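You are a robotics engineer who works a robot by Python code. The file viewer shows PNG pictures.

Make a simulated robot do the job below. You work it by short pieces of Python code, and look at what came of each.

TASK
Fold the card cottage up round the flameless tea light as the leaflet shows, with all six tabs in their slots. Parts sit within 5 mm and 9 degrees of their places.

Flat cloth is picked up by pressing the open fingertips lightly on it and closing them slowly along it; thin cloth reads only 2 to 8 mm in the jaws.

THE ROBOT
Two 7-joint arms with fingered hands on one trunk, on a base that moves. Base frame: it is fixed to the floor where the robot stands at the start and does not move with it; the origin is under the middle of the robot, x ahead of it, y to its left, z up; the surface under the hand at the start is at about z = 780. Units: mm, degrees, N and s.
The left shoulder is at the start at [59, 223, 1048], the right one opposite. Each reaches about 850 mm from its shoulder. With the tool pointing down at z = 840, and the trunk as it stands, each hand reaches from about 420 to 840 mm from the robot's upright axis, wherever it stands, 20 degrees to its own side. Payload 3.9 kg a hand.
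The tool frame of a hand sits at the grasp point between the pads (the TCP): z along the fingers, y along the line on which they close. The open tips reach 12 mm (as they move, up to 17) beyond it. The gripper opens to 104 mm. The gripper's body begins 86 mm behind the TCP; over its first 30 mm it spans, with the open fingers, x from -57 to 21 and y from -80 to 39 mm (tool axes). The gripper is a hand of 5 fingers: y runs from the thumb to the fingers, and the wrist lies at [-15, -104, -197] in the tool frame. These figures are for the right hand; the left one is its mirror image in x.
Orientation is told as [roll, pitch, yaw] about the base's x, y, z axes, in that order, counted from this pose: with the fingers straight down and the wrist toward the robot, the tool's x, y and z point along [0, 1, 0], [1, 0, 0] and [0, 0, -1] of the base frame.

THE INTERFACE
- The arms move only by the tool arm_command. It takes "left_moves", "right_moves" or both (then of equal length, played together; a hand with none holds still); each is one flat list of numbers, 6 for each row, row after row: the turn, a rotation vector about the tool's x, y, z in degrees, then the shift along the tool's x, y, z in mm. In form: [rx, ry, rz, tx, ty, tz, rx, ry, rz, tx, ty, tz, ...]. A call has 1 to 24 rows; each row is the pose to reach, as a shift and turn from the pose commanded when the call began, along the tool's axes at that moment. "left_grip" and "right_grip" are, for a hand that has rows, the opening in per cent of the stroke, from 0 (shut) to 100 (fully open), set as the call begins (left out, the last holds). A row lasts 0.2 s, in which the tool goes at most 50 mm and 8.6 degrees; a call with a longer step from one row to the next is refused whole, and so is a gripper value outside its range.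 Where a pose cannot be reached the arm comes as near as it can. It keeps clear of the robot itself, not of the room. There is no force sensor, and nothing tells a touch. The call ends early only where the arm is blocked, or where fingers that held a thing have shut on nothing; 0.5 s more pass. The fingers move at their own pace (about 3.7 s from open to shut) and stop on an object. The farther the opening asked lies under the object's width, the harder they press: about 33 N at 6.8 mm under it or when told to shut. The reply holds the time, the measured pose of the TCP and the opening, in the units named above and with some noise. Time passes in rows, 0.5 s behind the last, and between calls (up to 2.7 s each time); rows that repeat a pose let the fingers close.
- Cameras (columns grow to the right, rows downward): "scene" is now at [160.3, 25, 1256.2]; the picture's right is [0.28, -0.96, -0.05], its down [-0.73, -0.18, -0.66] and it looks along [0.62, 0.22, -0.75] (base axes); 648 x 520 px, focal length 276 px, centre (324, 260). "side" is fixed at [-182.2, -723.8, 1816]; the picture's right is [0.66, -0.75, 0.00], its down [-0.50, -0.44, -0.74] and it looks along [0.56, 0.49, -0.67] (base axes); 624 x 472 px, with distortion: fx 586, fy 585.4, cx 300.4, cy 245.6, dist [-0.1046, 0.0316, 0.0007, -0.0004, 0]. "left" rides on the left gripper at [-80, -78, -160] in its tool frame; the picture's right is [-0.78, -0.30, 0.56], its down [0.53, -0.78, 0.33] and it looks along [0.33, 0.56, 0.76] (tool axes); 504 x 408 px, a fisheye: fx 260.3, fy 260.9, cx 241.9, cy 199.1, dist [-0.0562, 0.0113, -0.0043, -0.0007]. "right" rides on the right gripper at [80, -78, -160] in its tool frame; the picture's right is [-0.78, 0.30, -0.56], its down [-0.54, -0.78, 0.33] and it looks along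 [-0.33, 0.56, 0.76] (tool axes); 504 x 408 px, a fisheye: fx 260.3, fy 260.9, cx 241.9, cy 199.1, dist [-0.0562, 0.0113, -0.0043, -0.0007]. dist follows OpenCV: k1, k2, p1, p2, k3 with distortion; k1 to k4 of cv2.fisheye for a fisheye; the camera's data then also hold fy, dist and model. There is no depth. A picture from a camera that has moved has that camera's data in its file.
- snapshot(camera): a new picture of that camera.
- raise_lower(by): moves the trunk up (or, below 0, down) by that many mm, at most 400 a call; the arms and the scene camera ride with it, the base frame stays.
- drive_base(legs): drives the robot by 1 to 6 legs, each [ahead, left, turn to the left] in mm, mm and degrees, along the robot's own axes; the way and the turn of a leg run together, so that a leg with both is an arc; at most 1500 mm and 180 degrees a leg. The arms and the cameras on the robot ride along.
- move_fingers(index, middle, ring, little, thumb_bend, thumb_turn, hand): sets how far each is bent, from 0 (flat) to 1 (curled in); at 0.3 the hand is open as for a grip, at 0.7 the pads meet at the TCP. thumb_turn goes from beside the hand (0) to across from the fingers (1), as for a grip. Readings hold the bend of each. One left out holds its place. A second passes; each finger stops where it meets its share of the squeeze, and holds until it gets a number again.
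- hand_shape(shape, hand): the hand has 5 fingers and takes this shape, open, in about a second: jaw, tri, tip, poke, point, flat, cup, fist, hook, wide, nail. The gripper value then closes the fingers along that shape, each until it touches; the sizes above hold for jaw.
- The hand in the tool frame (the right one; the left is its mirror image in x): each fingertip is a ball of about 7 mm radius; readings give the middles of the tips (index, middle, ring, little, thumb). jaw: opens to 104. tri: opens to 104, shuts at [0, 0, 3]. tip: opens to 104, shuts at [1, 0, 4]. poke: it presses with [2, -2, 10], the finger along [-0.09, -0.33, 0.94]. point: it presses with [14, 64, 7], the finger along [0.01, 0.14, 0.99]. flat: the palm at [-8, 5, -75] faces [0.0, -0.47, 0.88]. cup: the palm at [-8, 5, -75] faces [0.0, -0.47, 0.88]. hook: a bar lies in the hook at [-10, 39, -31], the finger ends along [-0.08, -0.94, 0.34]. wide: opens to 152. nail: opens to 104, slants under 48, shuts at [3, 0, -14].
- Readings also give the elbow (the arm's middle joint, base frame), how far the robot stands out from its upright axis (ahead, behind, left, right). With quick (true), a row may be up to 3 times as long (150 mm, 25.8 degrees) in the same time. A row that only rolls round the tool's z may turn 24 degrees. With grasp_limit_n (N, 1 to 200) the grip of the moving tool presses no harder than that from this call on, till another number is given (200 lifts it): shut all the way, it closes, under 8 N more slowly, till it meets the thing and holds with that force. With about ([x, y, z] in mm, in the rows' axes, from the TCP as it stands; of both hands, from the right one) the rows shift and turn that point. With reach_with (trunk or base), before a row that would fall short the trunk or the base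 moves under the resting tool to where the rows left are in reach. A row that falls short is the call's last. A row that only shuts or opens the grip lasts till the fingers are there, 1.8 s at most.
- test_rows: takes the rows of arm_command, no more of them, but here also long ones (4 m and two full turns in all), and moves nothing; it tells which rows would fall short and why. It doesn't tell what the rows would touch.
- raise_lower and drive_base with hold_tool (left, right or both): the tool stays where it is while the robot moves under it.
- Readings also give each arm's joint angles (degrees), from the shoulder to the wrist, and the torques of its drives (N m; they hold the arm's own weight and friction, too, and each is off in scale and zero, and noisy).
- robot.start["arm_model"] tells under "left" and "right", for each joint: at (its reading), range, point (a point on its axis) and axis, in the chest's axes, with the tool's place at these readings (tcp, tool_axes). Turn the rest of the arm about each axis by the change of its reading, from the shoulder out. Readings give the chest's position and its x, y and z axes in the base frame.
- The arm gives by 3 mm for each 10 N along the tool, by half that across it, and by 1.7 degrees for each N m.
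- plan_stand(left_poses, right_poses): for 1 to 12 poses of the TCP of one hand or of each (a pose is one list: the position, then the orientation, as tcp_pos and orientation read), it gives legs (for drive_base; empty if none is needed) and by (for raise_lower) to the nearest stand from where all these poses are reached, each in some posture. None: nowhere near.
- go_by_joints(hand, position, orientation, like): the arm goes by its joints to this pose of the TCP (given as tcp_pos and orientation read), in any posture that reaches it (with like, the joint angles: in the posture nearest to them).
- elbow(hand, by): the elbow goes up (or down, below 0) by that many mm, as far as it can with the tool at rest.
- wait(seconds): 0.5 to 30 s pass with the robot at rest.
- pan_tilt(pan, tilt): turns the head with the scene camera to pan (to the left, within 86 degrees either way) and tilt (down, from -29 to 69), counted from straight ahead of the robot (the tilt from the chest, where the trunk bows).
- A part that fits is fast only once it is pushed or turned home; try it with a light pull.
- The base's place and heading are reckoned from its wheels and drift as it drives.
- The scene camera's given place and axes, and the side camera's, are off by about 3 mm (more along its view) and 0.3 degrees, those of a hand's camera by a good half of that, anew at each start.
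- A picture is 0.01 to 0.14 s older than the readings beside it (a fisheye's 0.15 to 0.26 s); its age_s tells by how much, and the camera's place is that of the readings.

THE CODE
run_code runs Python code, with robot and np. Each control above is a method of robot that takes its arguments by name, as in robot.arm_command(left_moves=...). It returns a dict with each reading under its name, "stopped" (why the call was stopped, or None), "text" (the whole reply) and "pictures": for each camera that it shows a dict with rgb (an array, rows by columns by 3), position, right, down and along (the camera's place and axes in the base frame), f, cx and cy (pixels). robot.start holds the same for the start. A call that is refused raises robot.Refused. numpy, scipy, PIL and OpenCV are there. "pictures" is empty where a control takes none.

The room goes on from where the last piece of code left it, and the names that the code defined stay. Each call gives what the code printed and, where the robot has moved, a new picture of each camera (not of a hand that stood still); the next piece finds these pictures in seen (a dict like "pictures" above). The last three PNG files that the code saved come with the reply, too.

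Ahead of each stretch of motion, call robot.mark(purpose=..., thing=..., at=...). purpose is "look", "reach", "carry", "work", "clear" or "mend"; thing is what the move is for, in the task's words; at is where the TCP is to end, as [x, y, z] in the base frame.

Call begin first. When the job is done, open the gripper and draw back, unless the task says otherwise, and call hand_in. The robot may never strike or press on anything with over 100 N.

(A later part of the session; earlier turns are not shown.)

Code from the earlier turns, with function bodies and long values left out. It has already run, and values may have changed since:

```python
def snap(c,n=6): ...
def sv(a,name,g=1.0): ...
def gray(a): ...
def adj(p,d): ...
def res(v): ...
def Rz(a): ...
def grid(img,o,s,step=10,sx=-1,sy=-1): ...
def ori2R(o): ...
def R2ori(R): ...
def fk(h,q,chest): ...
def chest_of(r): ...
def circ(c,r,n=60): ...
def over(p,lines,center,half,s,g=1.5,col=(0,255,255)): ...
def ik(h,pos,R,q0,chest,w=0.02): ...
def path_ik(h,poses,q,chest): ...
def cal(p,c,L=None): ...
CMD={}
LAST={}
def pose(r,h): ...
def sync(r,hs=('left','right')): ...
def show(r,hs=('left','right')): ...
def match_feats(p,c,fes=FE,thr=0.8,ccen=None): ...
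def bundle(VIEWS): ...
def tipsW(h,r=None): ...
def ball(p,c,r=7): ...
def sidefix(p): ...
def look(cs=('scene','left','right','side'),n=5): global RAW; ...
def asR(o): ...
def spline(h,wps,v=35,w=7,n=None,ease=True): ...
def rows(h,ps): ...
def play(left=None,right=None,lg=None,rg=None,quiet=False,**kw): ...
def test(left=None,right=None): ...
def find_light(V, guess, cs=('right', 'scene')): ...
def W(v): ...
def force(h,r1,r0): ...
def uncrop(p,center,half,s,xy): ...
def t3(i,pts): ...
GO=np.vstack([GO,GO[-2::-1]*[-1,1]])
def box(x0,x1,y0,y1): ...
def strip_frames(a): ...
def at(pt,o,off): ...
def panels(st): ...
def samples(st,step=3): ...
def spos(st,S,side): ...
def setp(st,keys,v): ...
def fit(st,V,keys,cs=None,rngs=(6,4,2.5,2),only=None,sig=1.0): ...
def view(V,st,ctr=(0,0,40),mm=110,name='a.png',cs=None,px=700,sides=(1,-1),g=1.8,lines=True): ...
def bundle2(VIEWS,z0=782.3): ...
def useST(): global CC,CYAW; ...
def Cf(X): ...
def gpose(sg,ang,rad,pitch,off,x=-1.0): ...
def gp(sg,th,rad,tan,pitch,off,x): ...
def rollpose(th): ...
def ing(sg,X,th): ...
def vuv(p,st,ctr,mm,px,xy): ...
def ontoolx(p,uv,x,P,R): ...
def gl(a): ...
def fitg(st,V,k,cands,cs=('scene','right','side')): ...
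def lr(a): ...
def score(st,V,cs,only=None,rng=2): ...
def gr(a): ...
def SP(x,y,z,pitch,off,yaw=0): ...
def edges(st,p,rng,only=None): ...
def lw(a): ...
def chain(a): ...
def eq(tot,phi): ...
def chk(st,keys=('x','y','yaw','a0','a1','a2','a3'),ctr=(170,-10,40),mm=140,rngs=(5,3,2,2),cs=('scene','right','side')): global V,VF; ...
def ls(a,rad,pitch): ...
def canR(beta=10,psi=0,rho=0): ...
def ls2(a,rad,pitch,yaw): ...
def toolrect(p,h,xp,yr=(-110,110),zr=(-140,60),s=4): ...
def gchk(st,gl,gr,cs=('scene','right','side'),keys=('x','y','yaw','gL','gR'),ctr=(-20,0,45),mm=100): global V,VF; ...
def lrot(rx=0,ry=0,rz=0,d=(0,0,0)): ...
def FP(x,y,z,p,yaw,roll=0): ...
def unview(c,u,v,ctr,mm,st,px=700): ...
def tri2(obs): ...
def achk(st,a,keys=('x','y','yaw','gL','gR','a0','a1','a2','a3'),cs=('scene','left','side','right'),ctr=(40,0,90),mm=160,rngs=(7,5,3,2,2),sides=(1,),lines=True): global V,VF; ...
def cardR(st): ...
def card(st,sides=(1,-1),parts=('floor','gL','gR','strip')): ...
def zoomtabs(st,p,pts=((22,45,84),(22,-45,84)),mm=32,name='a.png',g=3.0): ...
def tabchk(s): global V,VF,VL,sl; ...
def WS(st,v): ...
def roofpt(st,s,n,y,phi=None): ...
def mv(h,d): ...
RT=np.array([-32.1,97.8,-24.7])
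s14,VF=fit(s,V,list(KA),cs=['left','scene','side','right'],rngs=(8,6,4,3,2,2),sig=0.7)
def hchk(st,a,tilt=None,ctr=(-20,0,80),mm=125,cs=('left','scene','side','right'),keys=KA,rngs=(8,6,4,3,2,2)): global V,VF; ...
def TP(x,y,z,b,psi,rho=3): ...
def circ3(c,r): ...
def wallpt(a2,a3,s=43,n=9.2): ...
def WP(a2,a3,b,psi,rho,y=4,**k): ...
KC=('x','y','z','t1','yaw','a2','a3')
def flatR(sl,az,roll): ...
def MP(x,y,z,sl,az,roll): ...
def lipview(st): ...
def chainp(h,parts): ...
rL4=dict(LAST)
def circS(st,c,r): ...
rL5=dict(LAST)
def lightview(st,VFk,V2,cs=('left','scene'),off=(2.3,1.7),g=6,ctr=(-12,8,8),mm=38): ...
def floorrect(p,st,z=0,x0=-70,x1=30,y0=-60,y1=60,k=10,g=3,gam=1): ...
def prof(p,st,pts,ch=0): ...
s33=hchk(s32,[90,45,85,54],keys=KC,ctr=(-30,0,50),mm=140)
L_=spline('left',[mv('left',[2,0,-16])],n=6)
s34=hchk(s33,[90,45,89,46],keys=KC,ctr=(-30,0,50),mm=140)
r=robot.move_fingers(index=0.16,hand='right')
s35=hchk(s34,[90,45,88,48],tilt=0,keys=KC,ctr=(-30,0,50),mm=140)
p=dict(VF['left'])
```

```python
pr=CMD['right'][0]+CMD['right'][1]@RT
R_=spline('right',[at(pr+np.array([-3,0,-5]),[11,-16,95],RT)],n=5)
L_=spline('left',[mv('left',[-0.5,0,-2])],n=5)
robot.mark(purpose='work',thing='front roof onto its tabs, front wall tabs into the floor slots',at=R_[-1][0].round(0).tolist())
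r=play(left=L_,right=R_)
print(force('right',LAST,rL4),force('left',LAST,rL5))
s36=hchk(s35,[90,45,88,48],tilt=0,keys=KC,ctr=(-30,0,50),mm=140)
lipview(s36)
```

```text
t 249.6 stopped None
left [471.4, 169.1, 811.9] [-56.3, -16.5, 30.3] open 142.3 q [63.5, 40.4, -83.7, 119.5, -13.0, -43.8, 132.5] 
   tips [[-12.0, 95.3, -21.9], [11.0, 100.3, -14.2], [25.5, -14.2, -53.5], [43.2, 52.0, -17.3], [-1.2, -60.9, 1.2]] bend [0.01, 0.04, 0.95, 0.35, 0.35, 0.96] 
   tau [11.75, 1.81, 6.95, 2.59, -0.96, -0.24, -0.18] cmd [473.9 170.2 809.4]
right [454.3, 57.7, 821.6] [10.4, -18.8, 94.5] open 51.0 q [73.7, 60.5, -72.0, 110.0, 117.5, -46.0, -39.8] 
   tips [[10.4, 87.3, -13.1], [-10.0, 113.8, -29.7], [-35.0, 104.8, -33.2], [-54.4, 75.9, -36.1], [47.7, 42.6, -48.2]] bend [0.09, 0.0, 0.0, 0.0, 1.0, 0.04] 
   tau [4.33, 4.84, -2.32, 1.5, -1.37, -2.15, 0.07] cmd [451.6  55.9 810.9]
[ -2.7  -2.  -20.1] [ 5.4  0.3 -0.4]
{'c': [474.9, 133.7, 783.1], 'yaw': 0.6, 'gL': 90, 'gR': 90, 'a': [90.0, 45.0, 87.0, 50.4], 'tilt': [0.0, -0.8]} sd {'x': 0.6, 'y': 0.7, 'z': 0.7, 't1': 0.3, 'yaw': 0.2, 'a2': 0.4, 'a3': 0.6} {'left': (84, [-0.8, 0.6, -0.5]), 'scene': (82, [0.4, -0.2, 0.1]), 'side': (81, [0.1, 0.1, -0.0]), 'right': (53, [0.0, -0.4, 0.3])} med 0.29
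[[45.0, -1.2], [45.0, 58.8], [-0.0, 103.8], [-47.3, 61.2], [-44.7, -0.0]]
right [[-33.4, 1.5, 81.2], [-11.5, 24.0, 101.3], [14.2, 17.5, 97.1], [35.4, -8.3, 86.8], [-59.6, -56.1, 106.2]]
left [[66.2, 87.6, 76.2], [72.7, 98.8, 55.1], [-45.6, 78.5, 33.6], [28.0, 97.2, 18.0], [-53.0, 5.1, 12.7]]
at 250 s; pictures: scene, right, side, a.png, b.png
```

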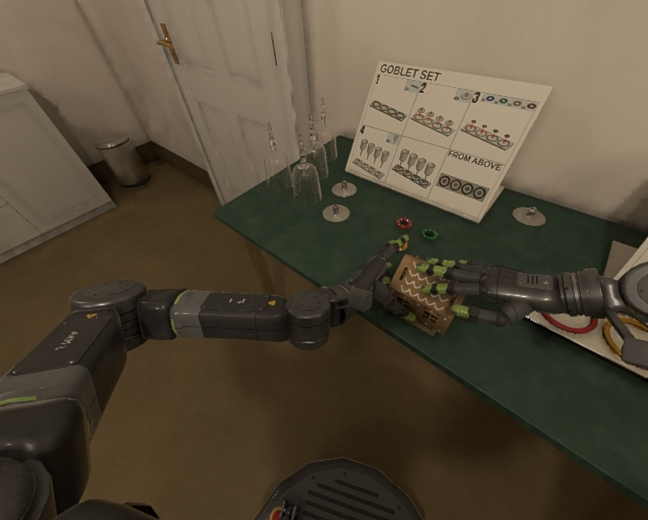

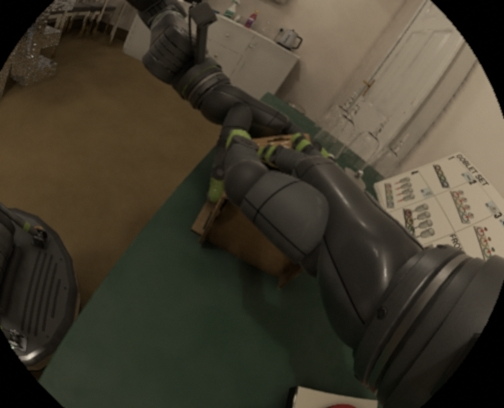

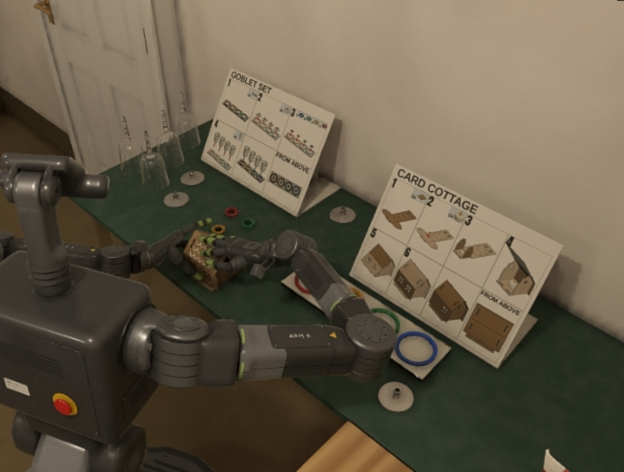

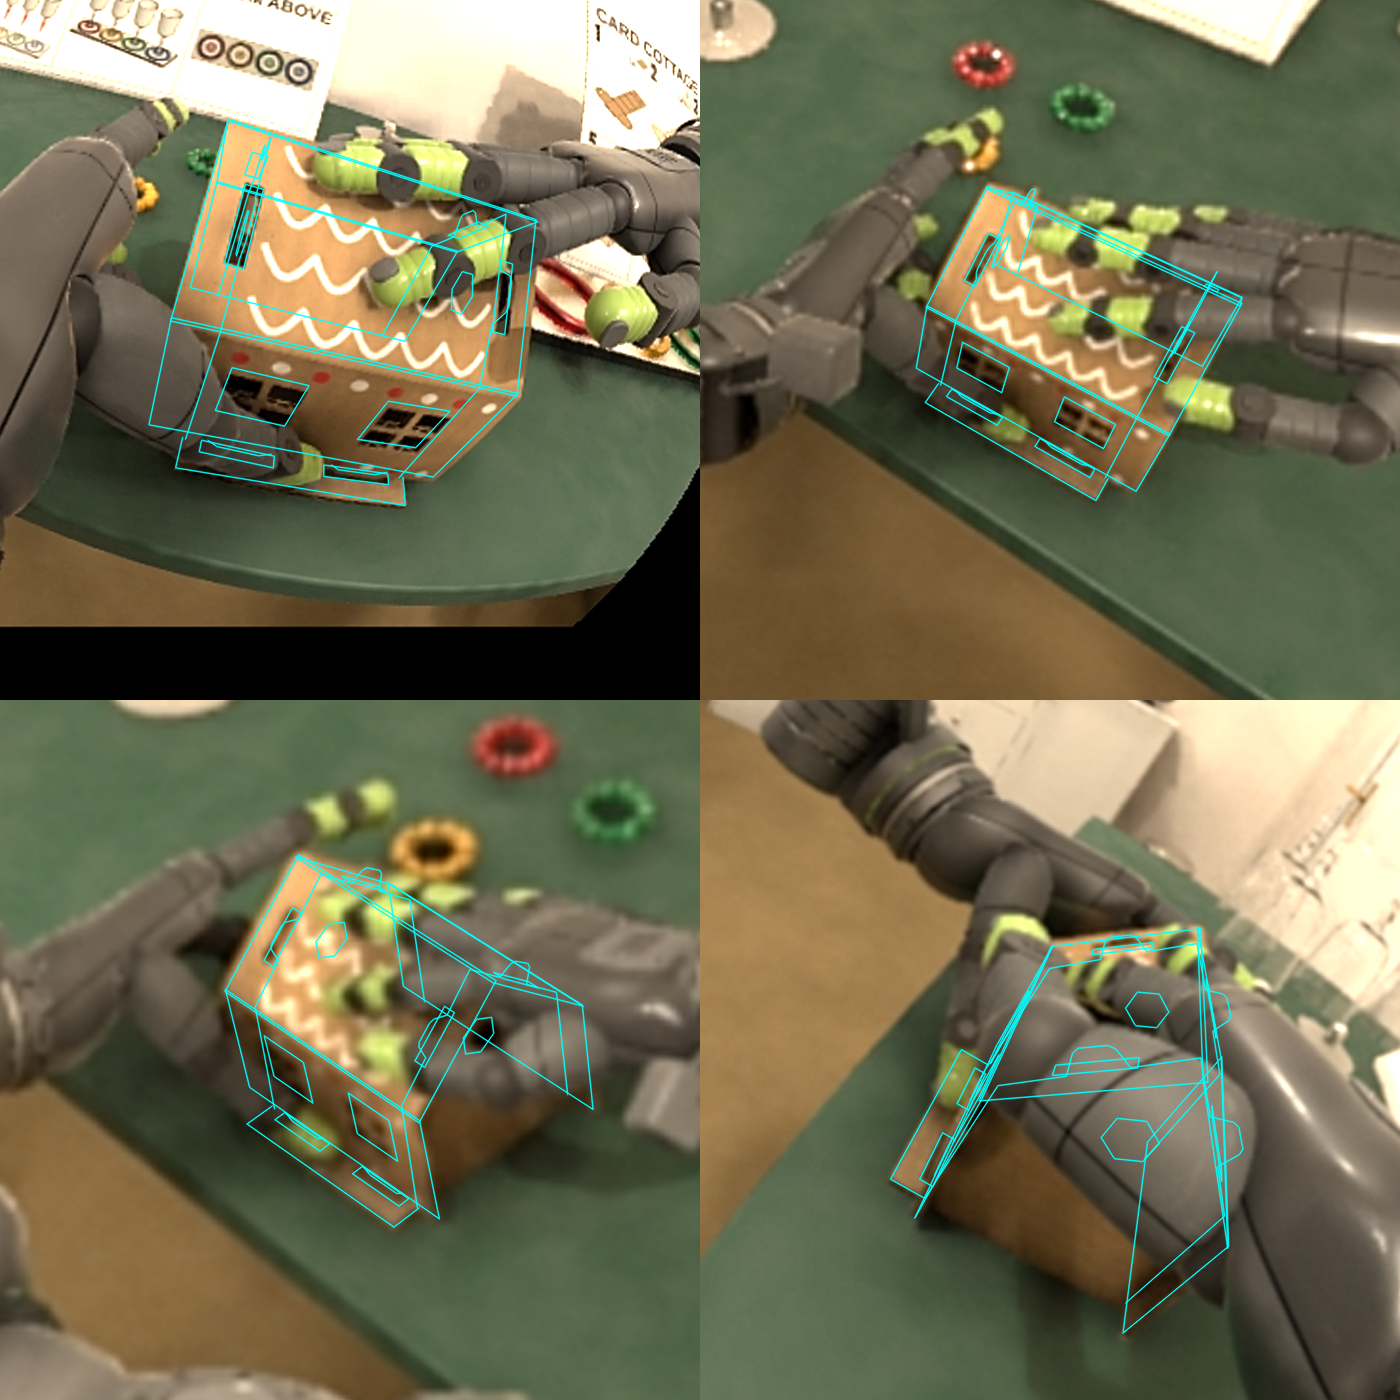

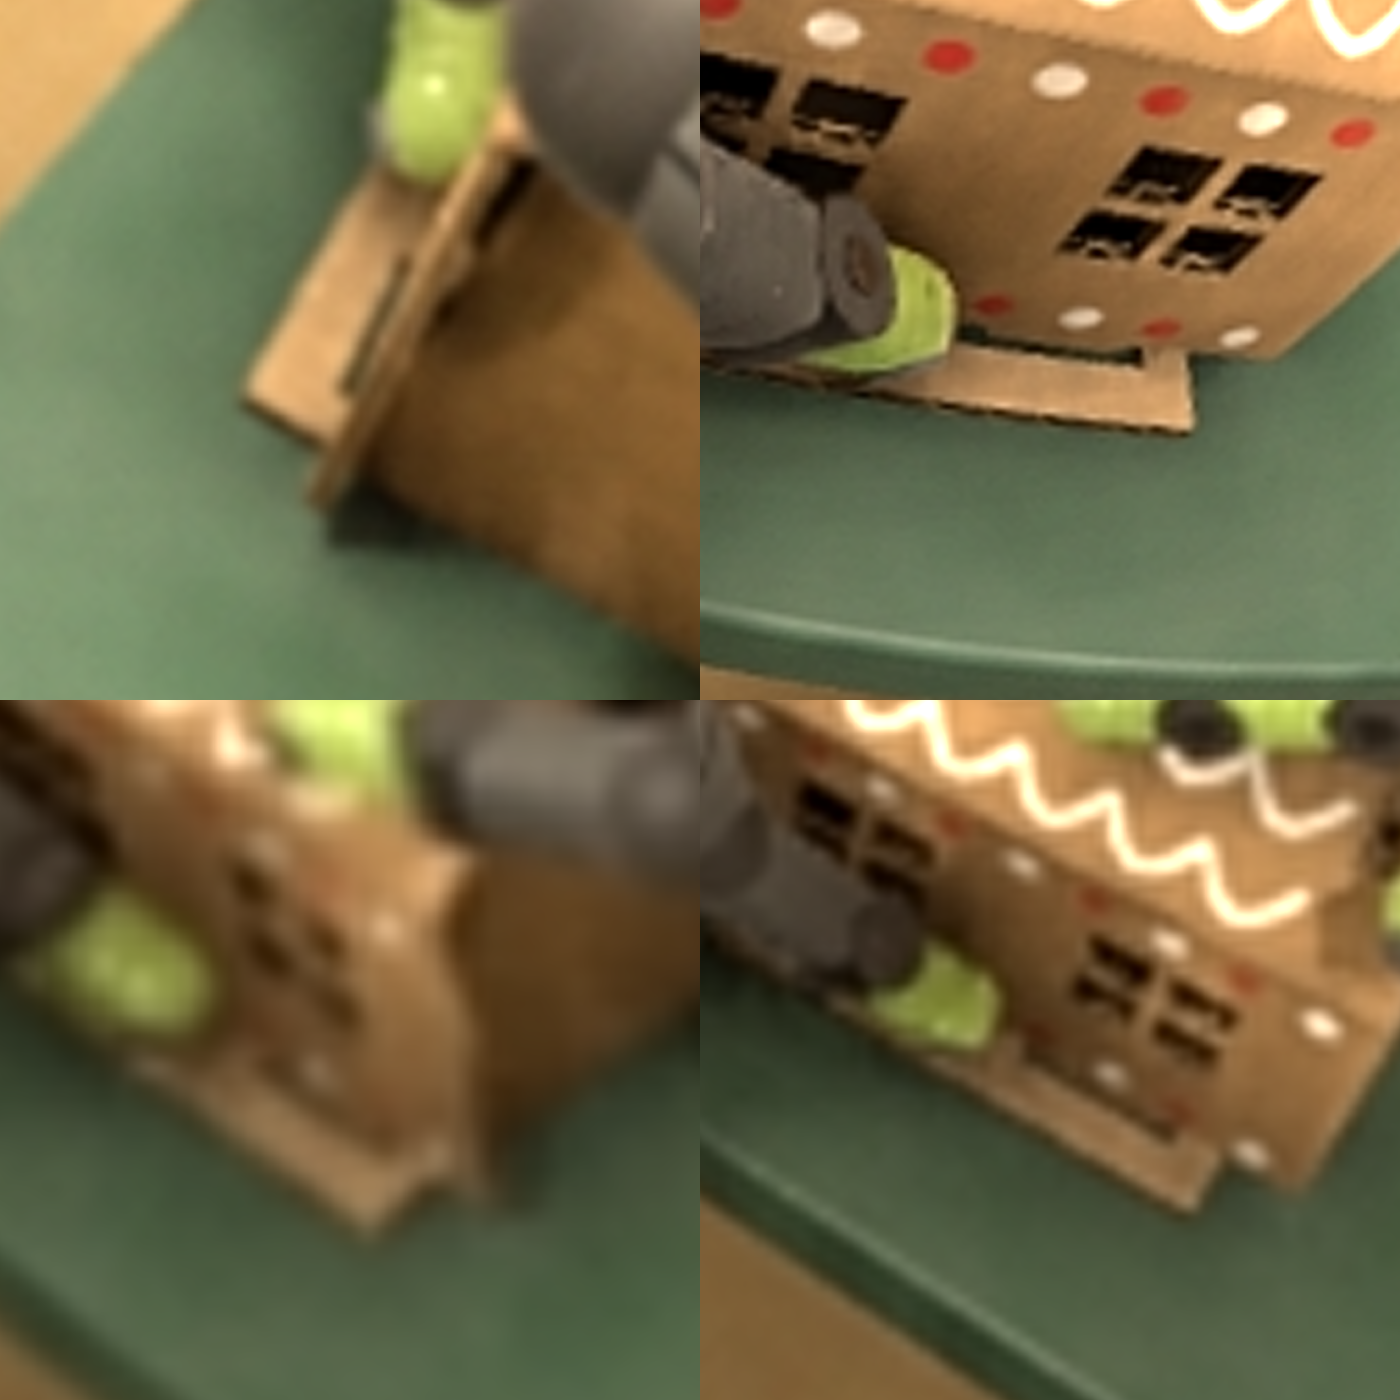

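```python
pr=CMD['right'][0]+CMD['right'][1]@RT
R_=spline('right',[at(pr+np.array([-1,0,-7]),[5,-16,95],RT)],n=5)
robot.mark(purpose='work',thing='front roof onto its tabs, front wall tabs into the floor slots',at=R_[-1][0].round(0).tolist())
r=play(right=R_)
print(force('right',LAST,rL4),force('left',LAST,rL5))
s37=hchk(s36,[90,45,89,47],tilt=0,keys=KC,ctr=(-30,0,50),mm=140)
lipview(s37)
```

```text
t 251.1 stopped None
right [455.2, 60.5, 813.8] [4.3, -19.4, 94.9] open 49.1 q [72.8, 62.1, -73.2, 114.1, 110.4, -40.0, -38.0] 
   tips [[12.9, 90.6, -16.8], [-9.8, 115.5, -32.7], [-38.0, 105.5, -37.0], [-54.4, 75.9, -36.1], [40.0, 41.8, -50.1]] bend [0.05, 0.0, 0.0, 0.0, 1.0, 0.07] 
   tau [2.4, 4.6, -3.36, 0.3, -1.52, -2.99, 0.0] cmd [452.6  57.1 800.4]
[ -1.7  -1.5 -25. ] [4.5 0.9 0.5]
{'c': [474.4, 134.0, 783.8], 'yaw': 1.0, 'gL': 90, 'gR': 90, 'a': [90.0, 45.0, 88.5, 48.4], 'tilt': [0.0, -0.4]} sd {'x': 0.6, 'y': 0.6, 'z': 0.6, 't1': 0.4, 'yaw': 0.2, 'a2': 0.4, 'a3': 0.7} {'left': (75, [-0.4, 0.6, -0.3]), 'scene': (74, [0.5, -0.2, 0.2]), 'side': (71, [0.1, -0.0, 0.1]), 'right': (49, [-0.2, -0.2, 0.0])} med 0.33
[[45.0, -1.2], [45.0, 58.8], [-0.0, 103.8], [-46.2, 60.0], [-44.1, -1.3]]
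right [[-36.9, 5.4, 77.0], [-14.3, 25.8, 98.5], [14.8, 17.6, 97.0], [32.8, -8.4, 85.1], [-57.3, -53.8, 94.2]]
left [[66.4, 86.7, 75.7], [73.2, 97.9, 54.7], [-45.1, 78.3, 32.2], [28.8, 96.5, 17.2], [-52.0, 6.0, 11.5]]
at 251 s; pictures: scene, right, side, a.png, b.png
```

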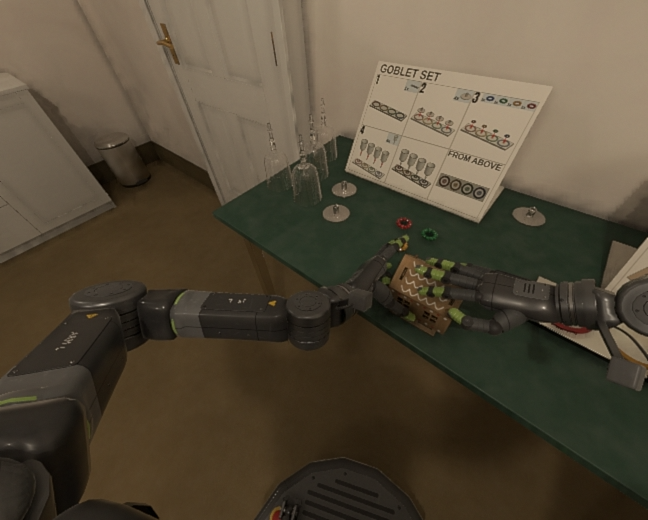

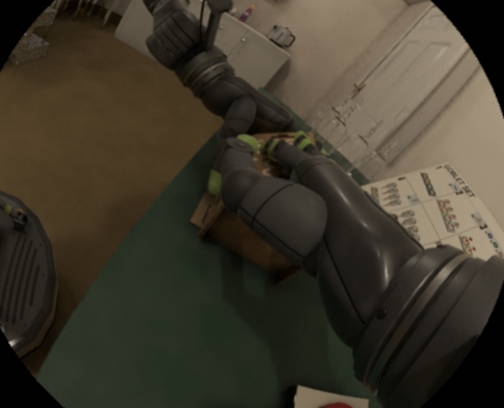

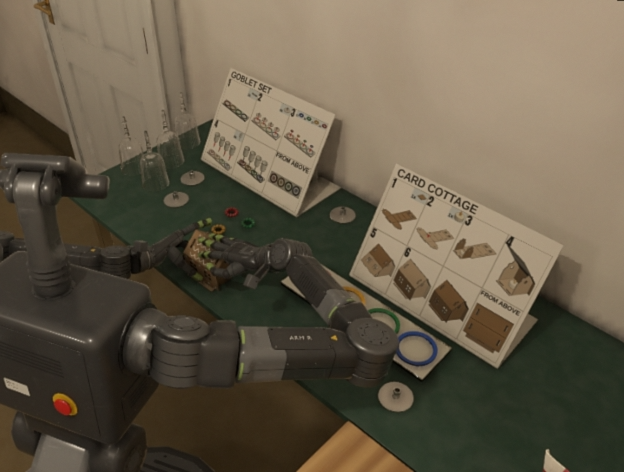

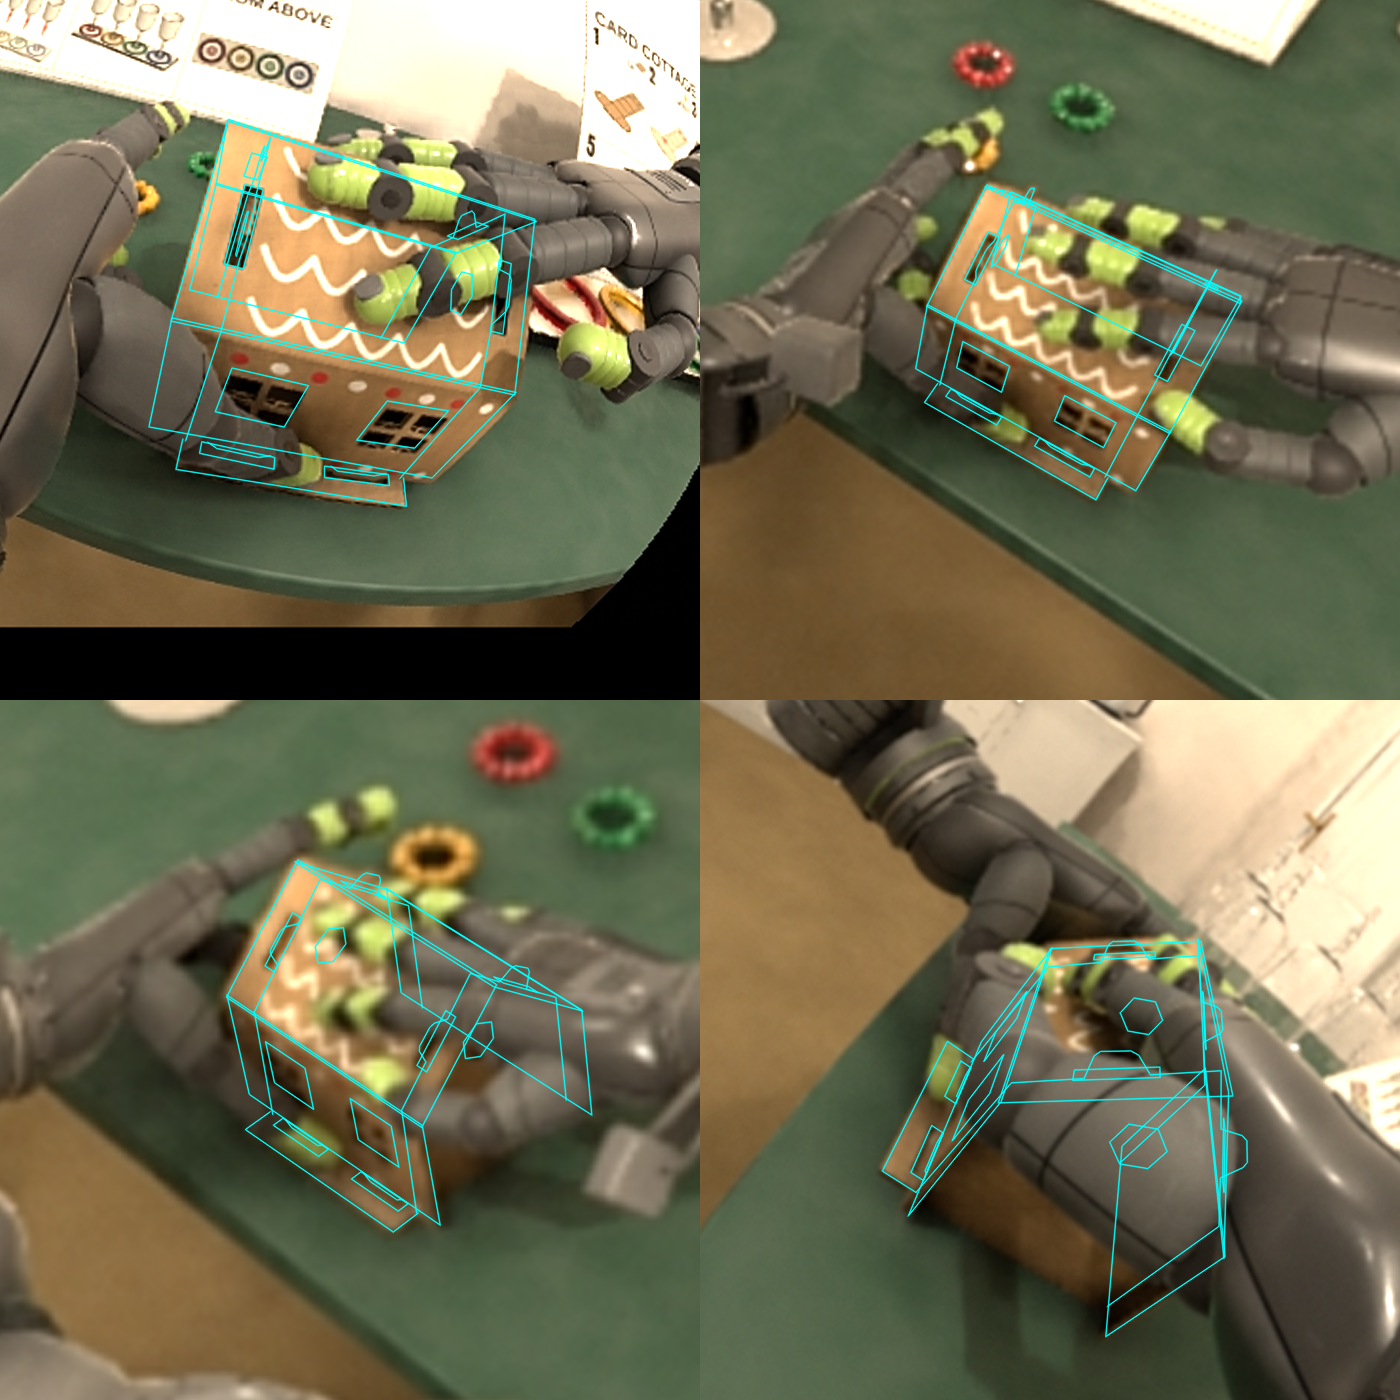

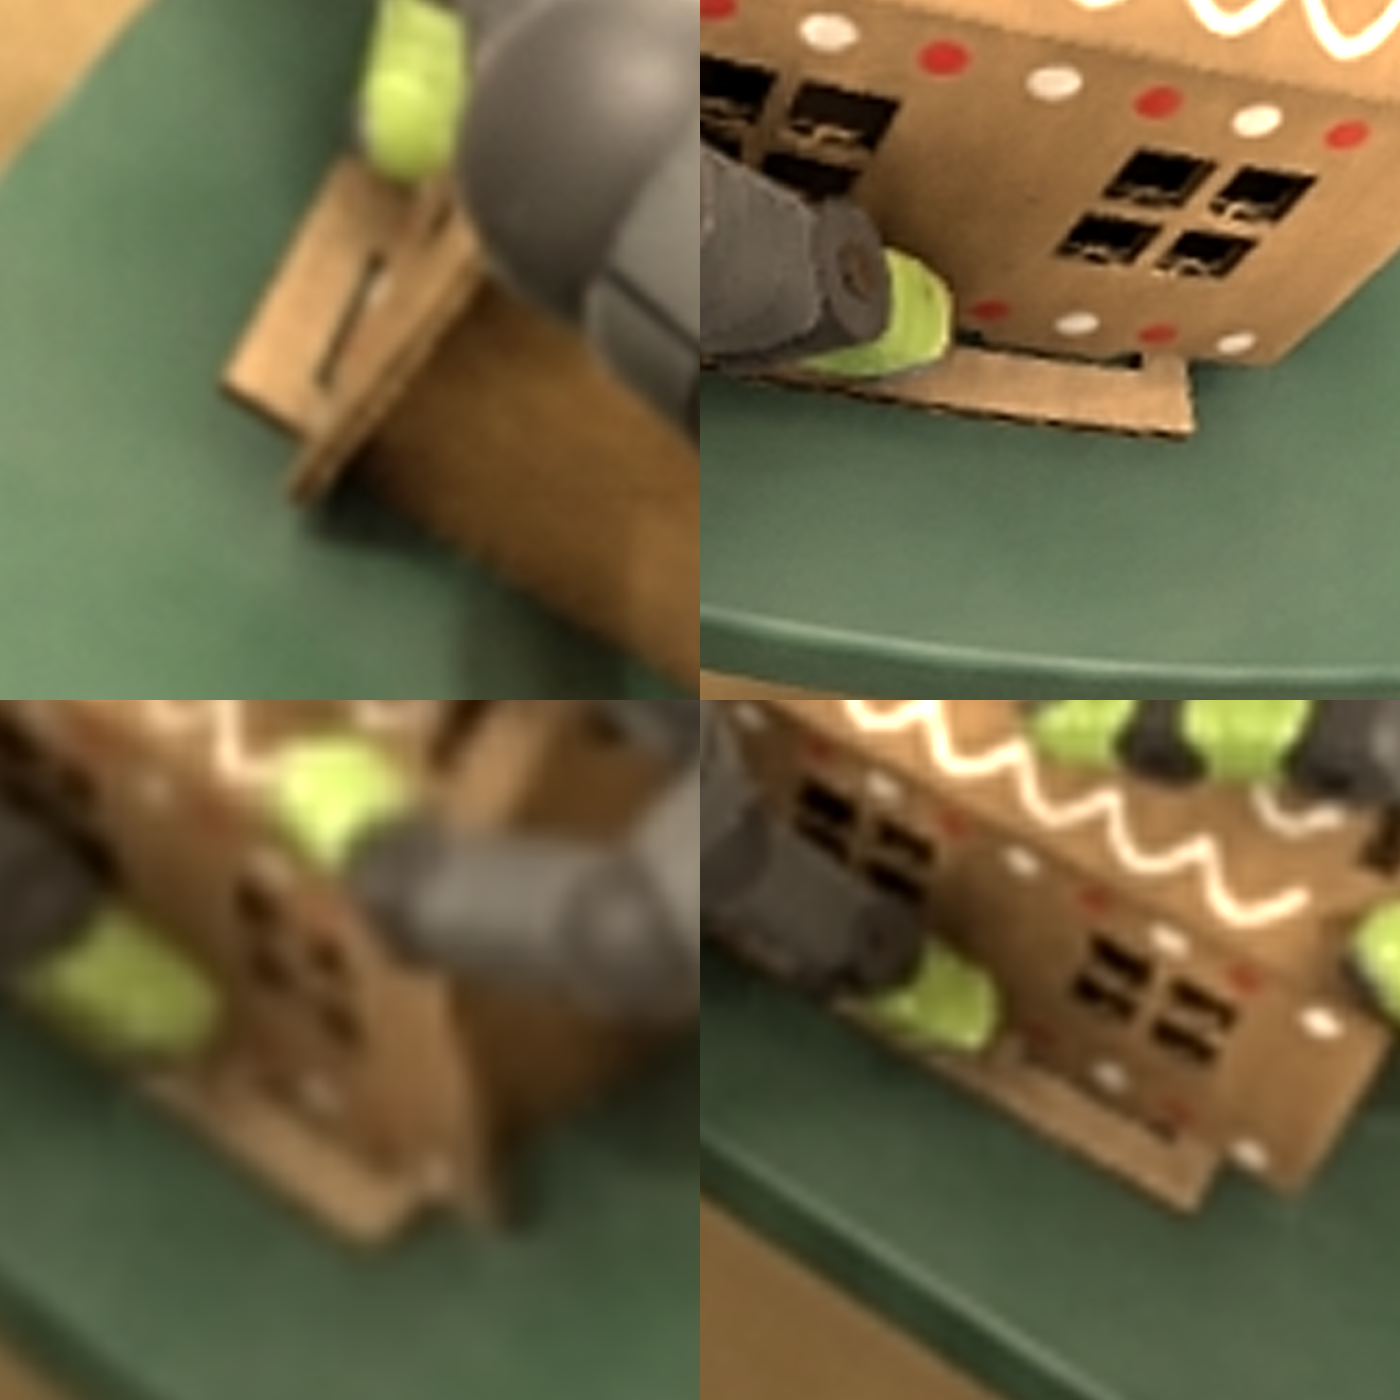

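```python
robot.mark(purpose='work',thing='front roof onto its tabs, front wall tabs into the floor slots',at=CMD['right'][0].round(0).tolist())
r=robot.move_fingers(index=0.3,hand='right'); show(r)
print(force('right',LAST,rL4),force('left',LAST,rL5))
s38=hchk(s37,[90,45,89.5,46],tilt=0,keys=KC,ctr=(-30,0,50),mm=140)
lipview(s38)
```

```text
t 252.0 stopped None
left [471.1, 168.9, 811.8] [-56.2, -16.6, 30.4] open 142.0 q [63.4, 40.4, -83.7, 119.5, -13.1, -43.8, 132.5] 
   tips [[-12.0, 95.3, -21.9], [11.0, 100.3, -14.2], [25.5, -14.2, -53.5], [43.2, 52.0, -17.3], [-0.8, -59.8, 0.7]] bend [0.01, 0.04, 0.95, 0.35, 0.35, 0.97] 
   tau [12.07, 1.94, 7.23, 2.79, -1.05, -0.14, -0.13] cmd [473.9 170.2 809.4]
right [455.2, 60.2, 813.4] [4.0, -19.4, 95.0] open 49.5 q [72.8, 62.1, -73.2, 114.1, 110.3, -40.1, -38.2] 
   tips [[12.2, 91.0, -17.6], [-10.7, 115.3, -33.0], [-38.6, 107.3, -36.6], [-54.4, 75.9, -36.1], [39.3, 42.0, -49.8]] bend [0.04, 0.0, 0.0, 0.0, 0.99, 0.04] 
   tau [2.28, 5.16, -2.92, 0.34, -1.42, -2.59, 0.12] cmd [452.6  57.1 800.4]
[ -1.1  -0.9 -24. ] [4.9 0.5 0.5]
{'c': [473.9, 133.6, 784.2], 'yaw': 1.0, 'gL': 90, 'gR': 90, 'a': [90.0, 45.0, 89.3, 47.6], 'tilt': [0.0, -0.9]} sd {'x': 0.7, 'y': 0.6, 'z': 0.7, 't1': 0.4, 'yaw': 0.2, 'a2': 0.5, 'a3': 0.8} {'left': (70, [-0.7, 0.3, -0.4]), 'scene': (78, [0.2, -0.4, 0.3]), 'side': (72, [0.1, -0.1, 0.0]), 'right': (46, [0.2, 0.1, 0.0])} med 0.35
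[[45.0, -1.2], [45.0, 58.8], [-0.0, 103.8], [-45.5, 59.3], [-43.5, -1.9]]
right [[-35.2, 5.7, 77.3], [-12.3, 25.7, 98.0], [16.2, 19.6, 96.5], [33.8, -8.3, 84.2], [-55.6, -53.4, 93.5]]
left [[67.4, 87.2, 75.0], [73.9, 98.4, 53.9], [-44.5, 78.5, 32.4], [29.1, 97.0, 16.8], [-51.5, 6.2, 11.6]]
at 252 s; pictures: scene, side, a.png, b.png
```

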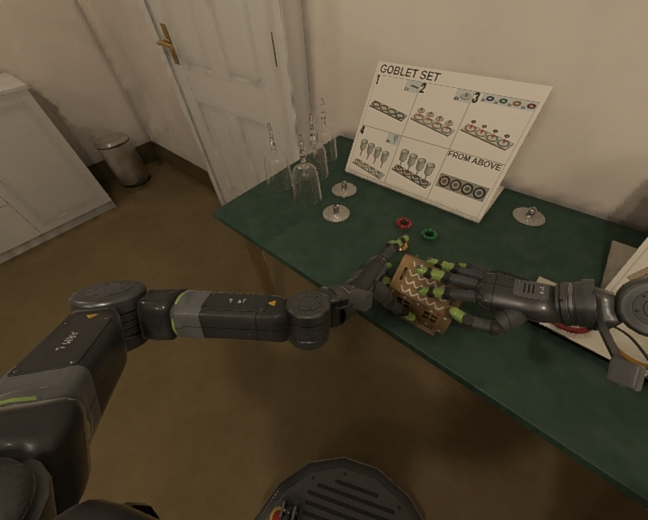

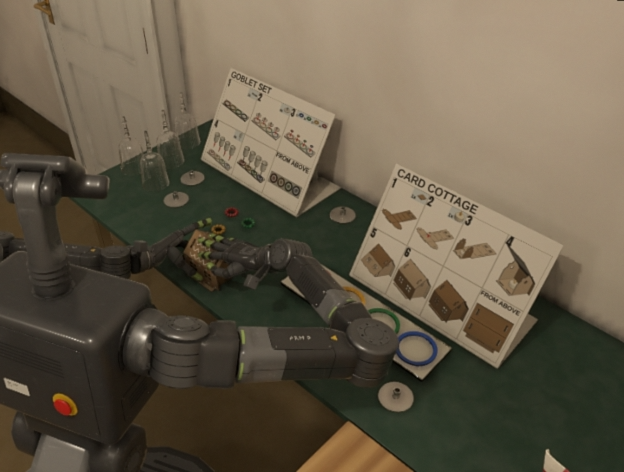

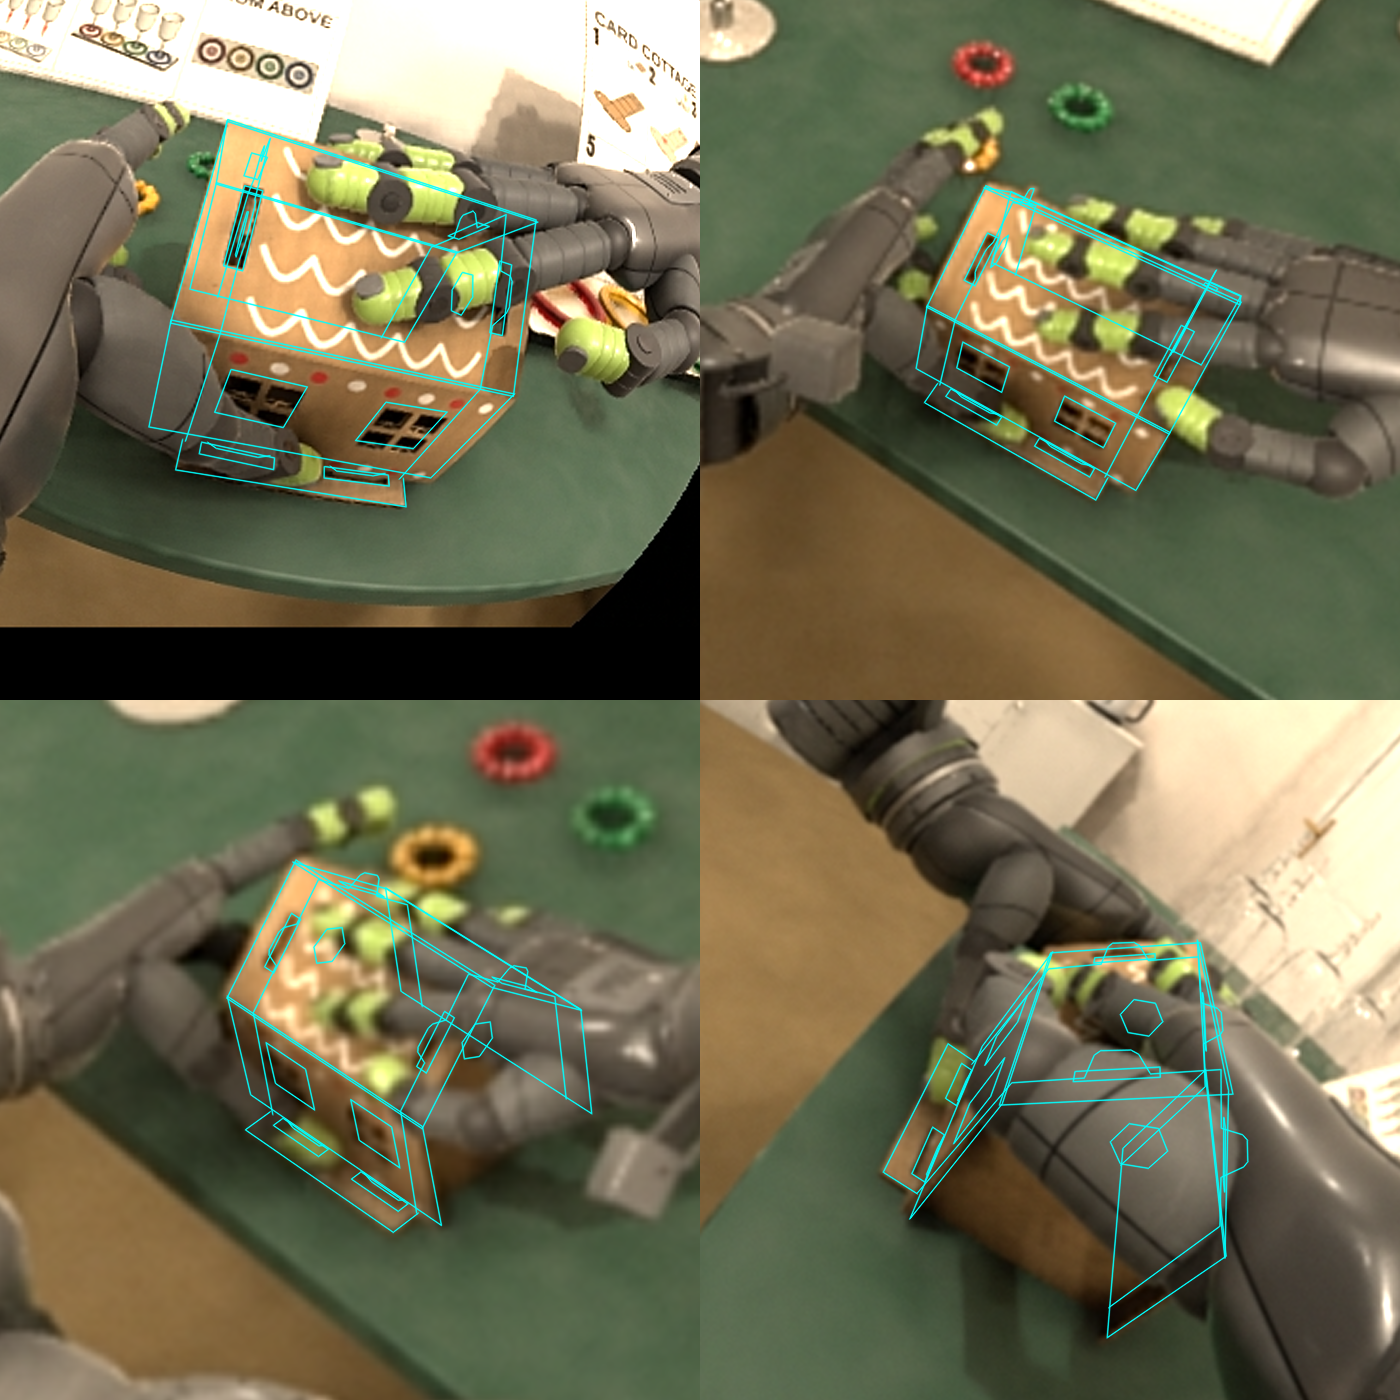

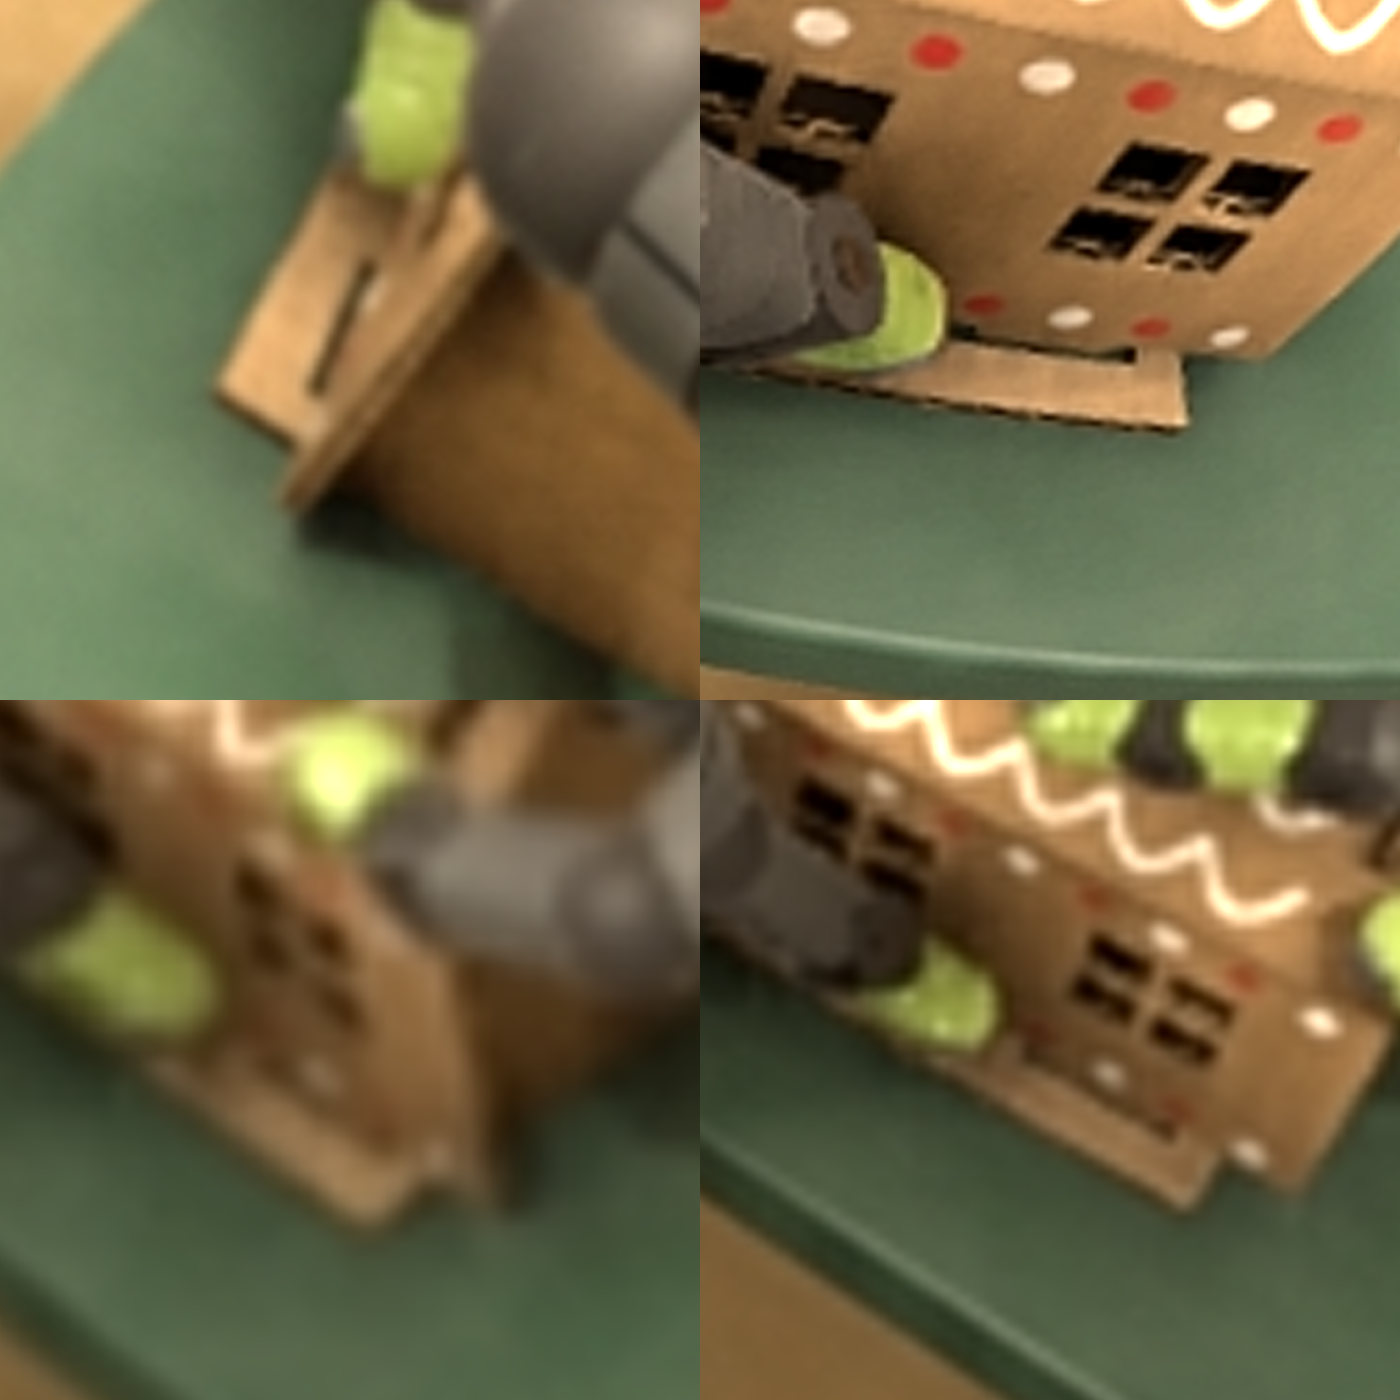

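```python
L_=spline('left',[mv('left',[-22,4,1])],n=4)
robot.mark(purpose='clear',thing='front wall',at=L_[-1][0].round(0).tolist())
r=play(left=L_)
print(force('right',LAST,rL4),force('left',LAST,rL5))
s39=hchk(s38,[90,45,89.5,45.5],tilt=0,keys=KC,ctr=(-30,0,50),mm=140)
lipview(s39)
```

```text
t 254.0 stopped None
left [452.6, 172.4, 811.6] [-56.2, -16.7, 30.6] open 136.2 q [62.4, 43.3, -84.3, 123.3, -15.1, -45.1, 133.6] 
   tips [[-12.0, 95.3, -21.9], [11.0, 100.3, -14.2], [25.5, -14.2, -53.5], [43.2, 52.0, -17.3], [-1.0, -53.9, 3.0]] bend [0.01, 0.04, 0.95, 0.35, 0.36, 0.97] 
   tau [10.53, 1.63, 6.46, 3.97, -0.9, 0.38, -0.09] cmd [452.  174.4 810.4]
[ -0.8  -0.3 -24.7] [ 0.8 -0.4  0.5]
{'c': [472.7, 133.9, 784.1], 'yaw': 0.8, 'gL': 90, 'gR': 90, 'a': [90.0, 45.0, 89.7, 48.6], 'tilt': [0.0, -0.4]} sd {'x': 0.6, 'y': 0.5, 'z': 0.6, 't1': 0.4, 'yaw': 0.2, 'a2': 0.5, 'a3': 0.8} {'left': (62, [-0.0, -0.0, 0.1]), 'scene': (96, [0.2, -0.2, -0.0]), 'side': (77, [0.0, -0.0, 0.0]), 'right': (55, [-0.3, 0.3, -0.0])} med 0.33
[[45.0, -1.2], [45.0, 58.8], [-0.0, 103.8], [-45.3, 59.1], [-41.7, -2.1]]
right [[-34.7, 5.4, 77.0], [-12.0, 25.5, 97.9], [16.6, 19.5, 96.6], [34.3, -8.3, 84.6], [-57.8, -54.1, 91.9]]
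left [[49.0, 91.0, 75.8], [55.7, 102.3, 54.7], [-62.4, 81.8, 32.1], [11.3, 100.7, 17.2], [-62.5, 10.7, 11.6]]
at 254 s; pictures: scene, left, side, a.png, b.png
```

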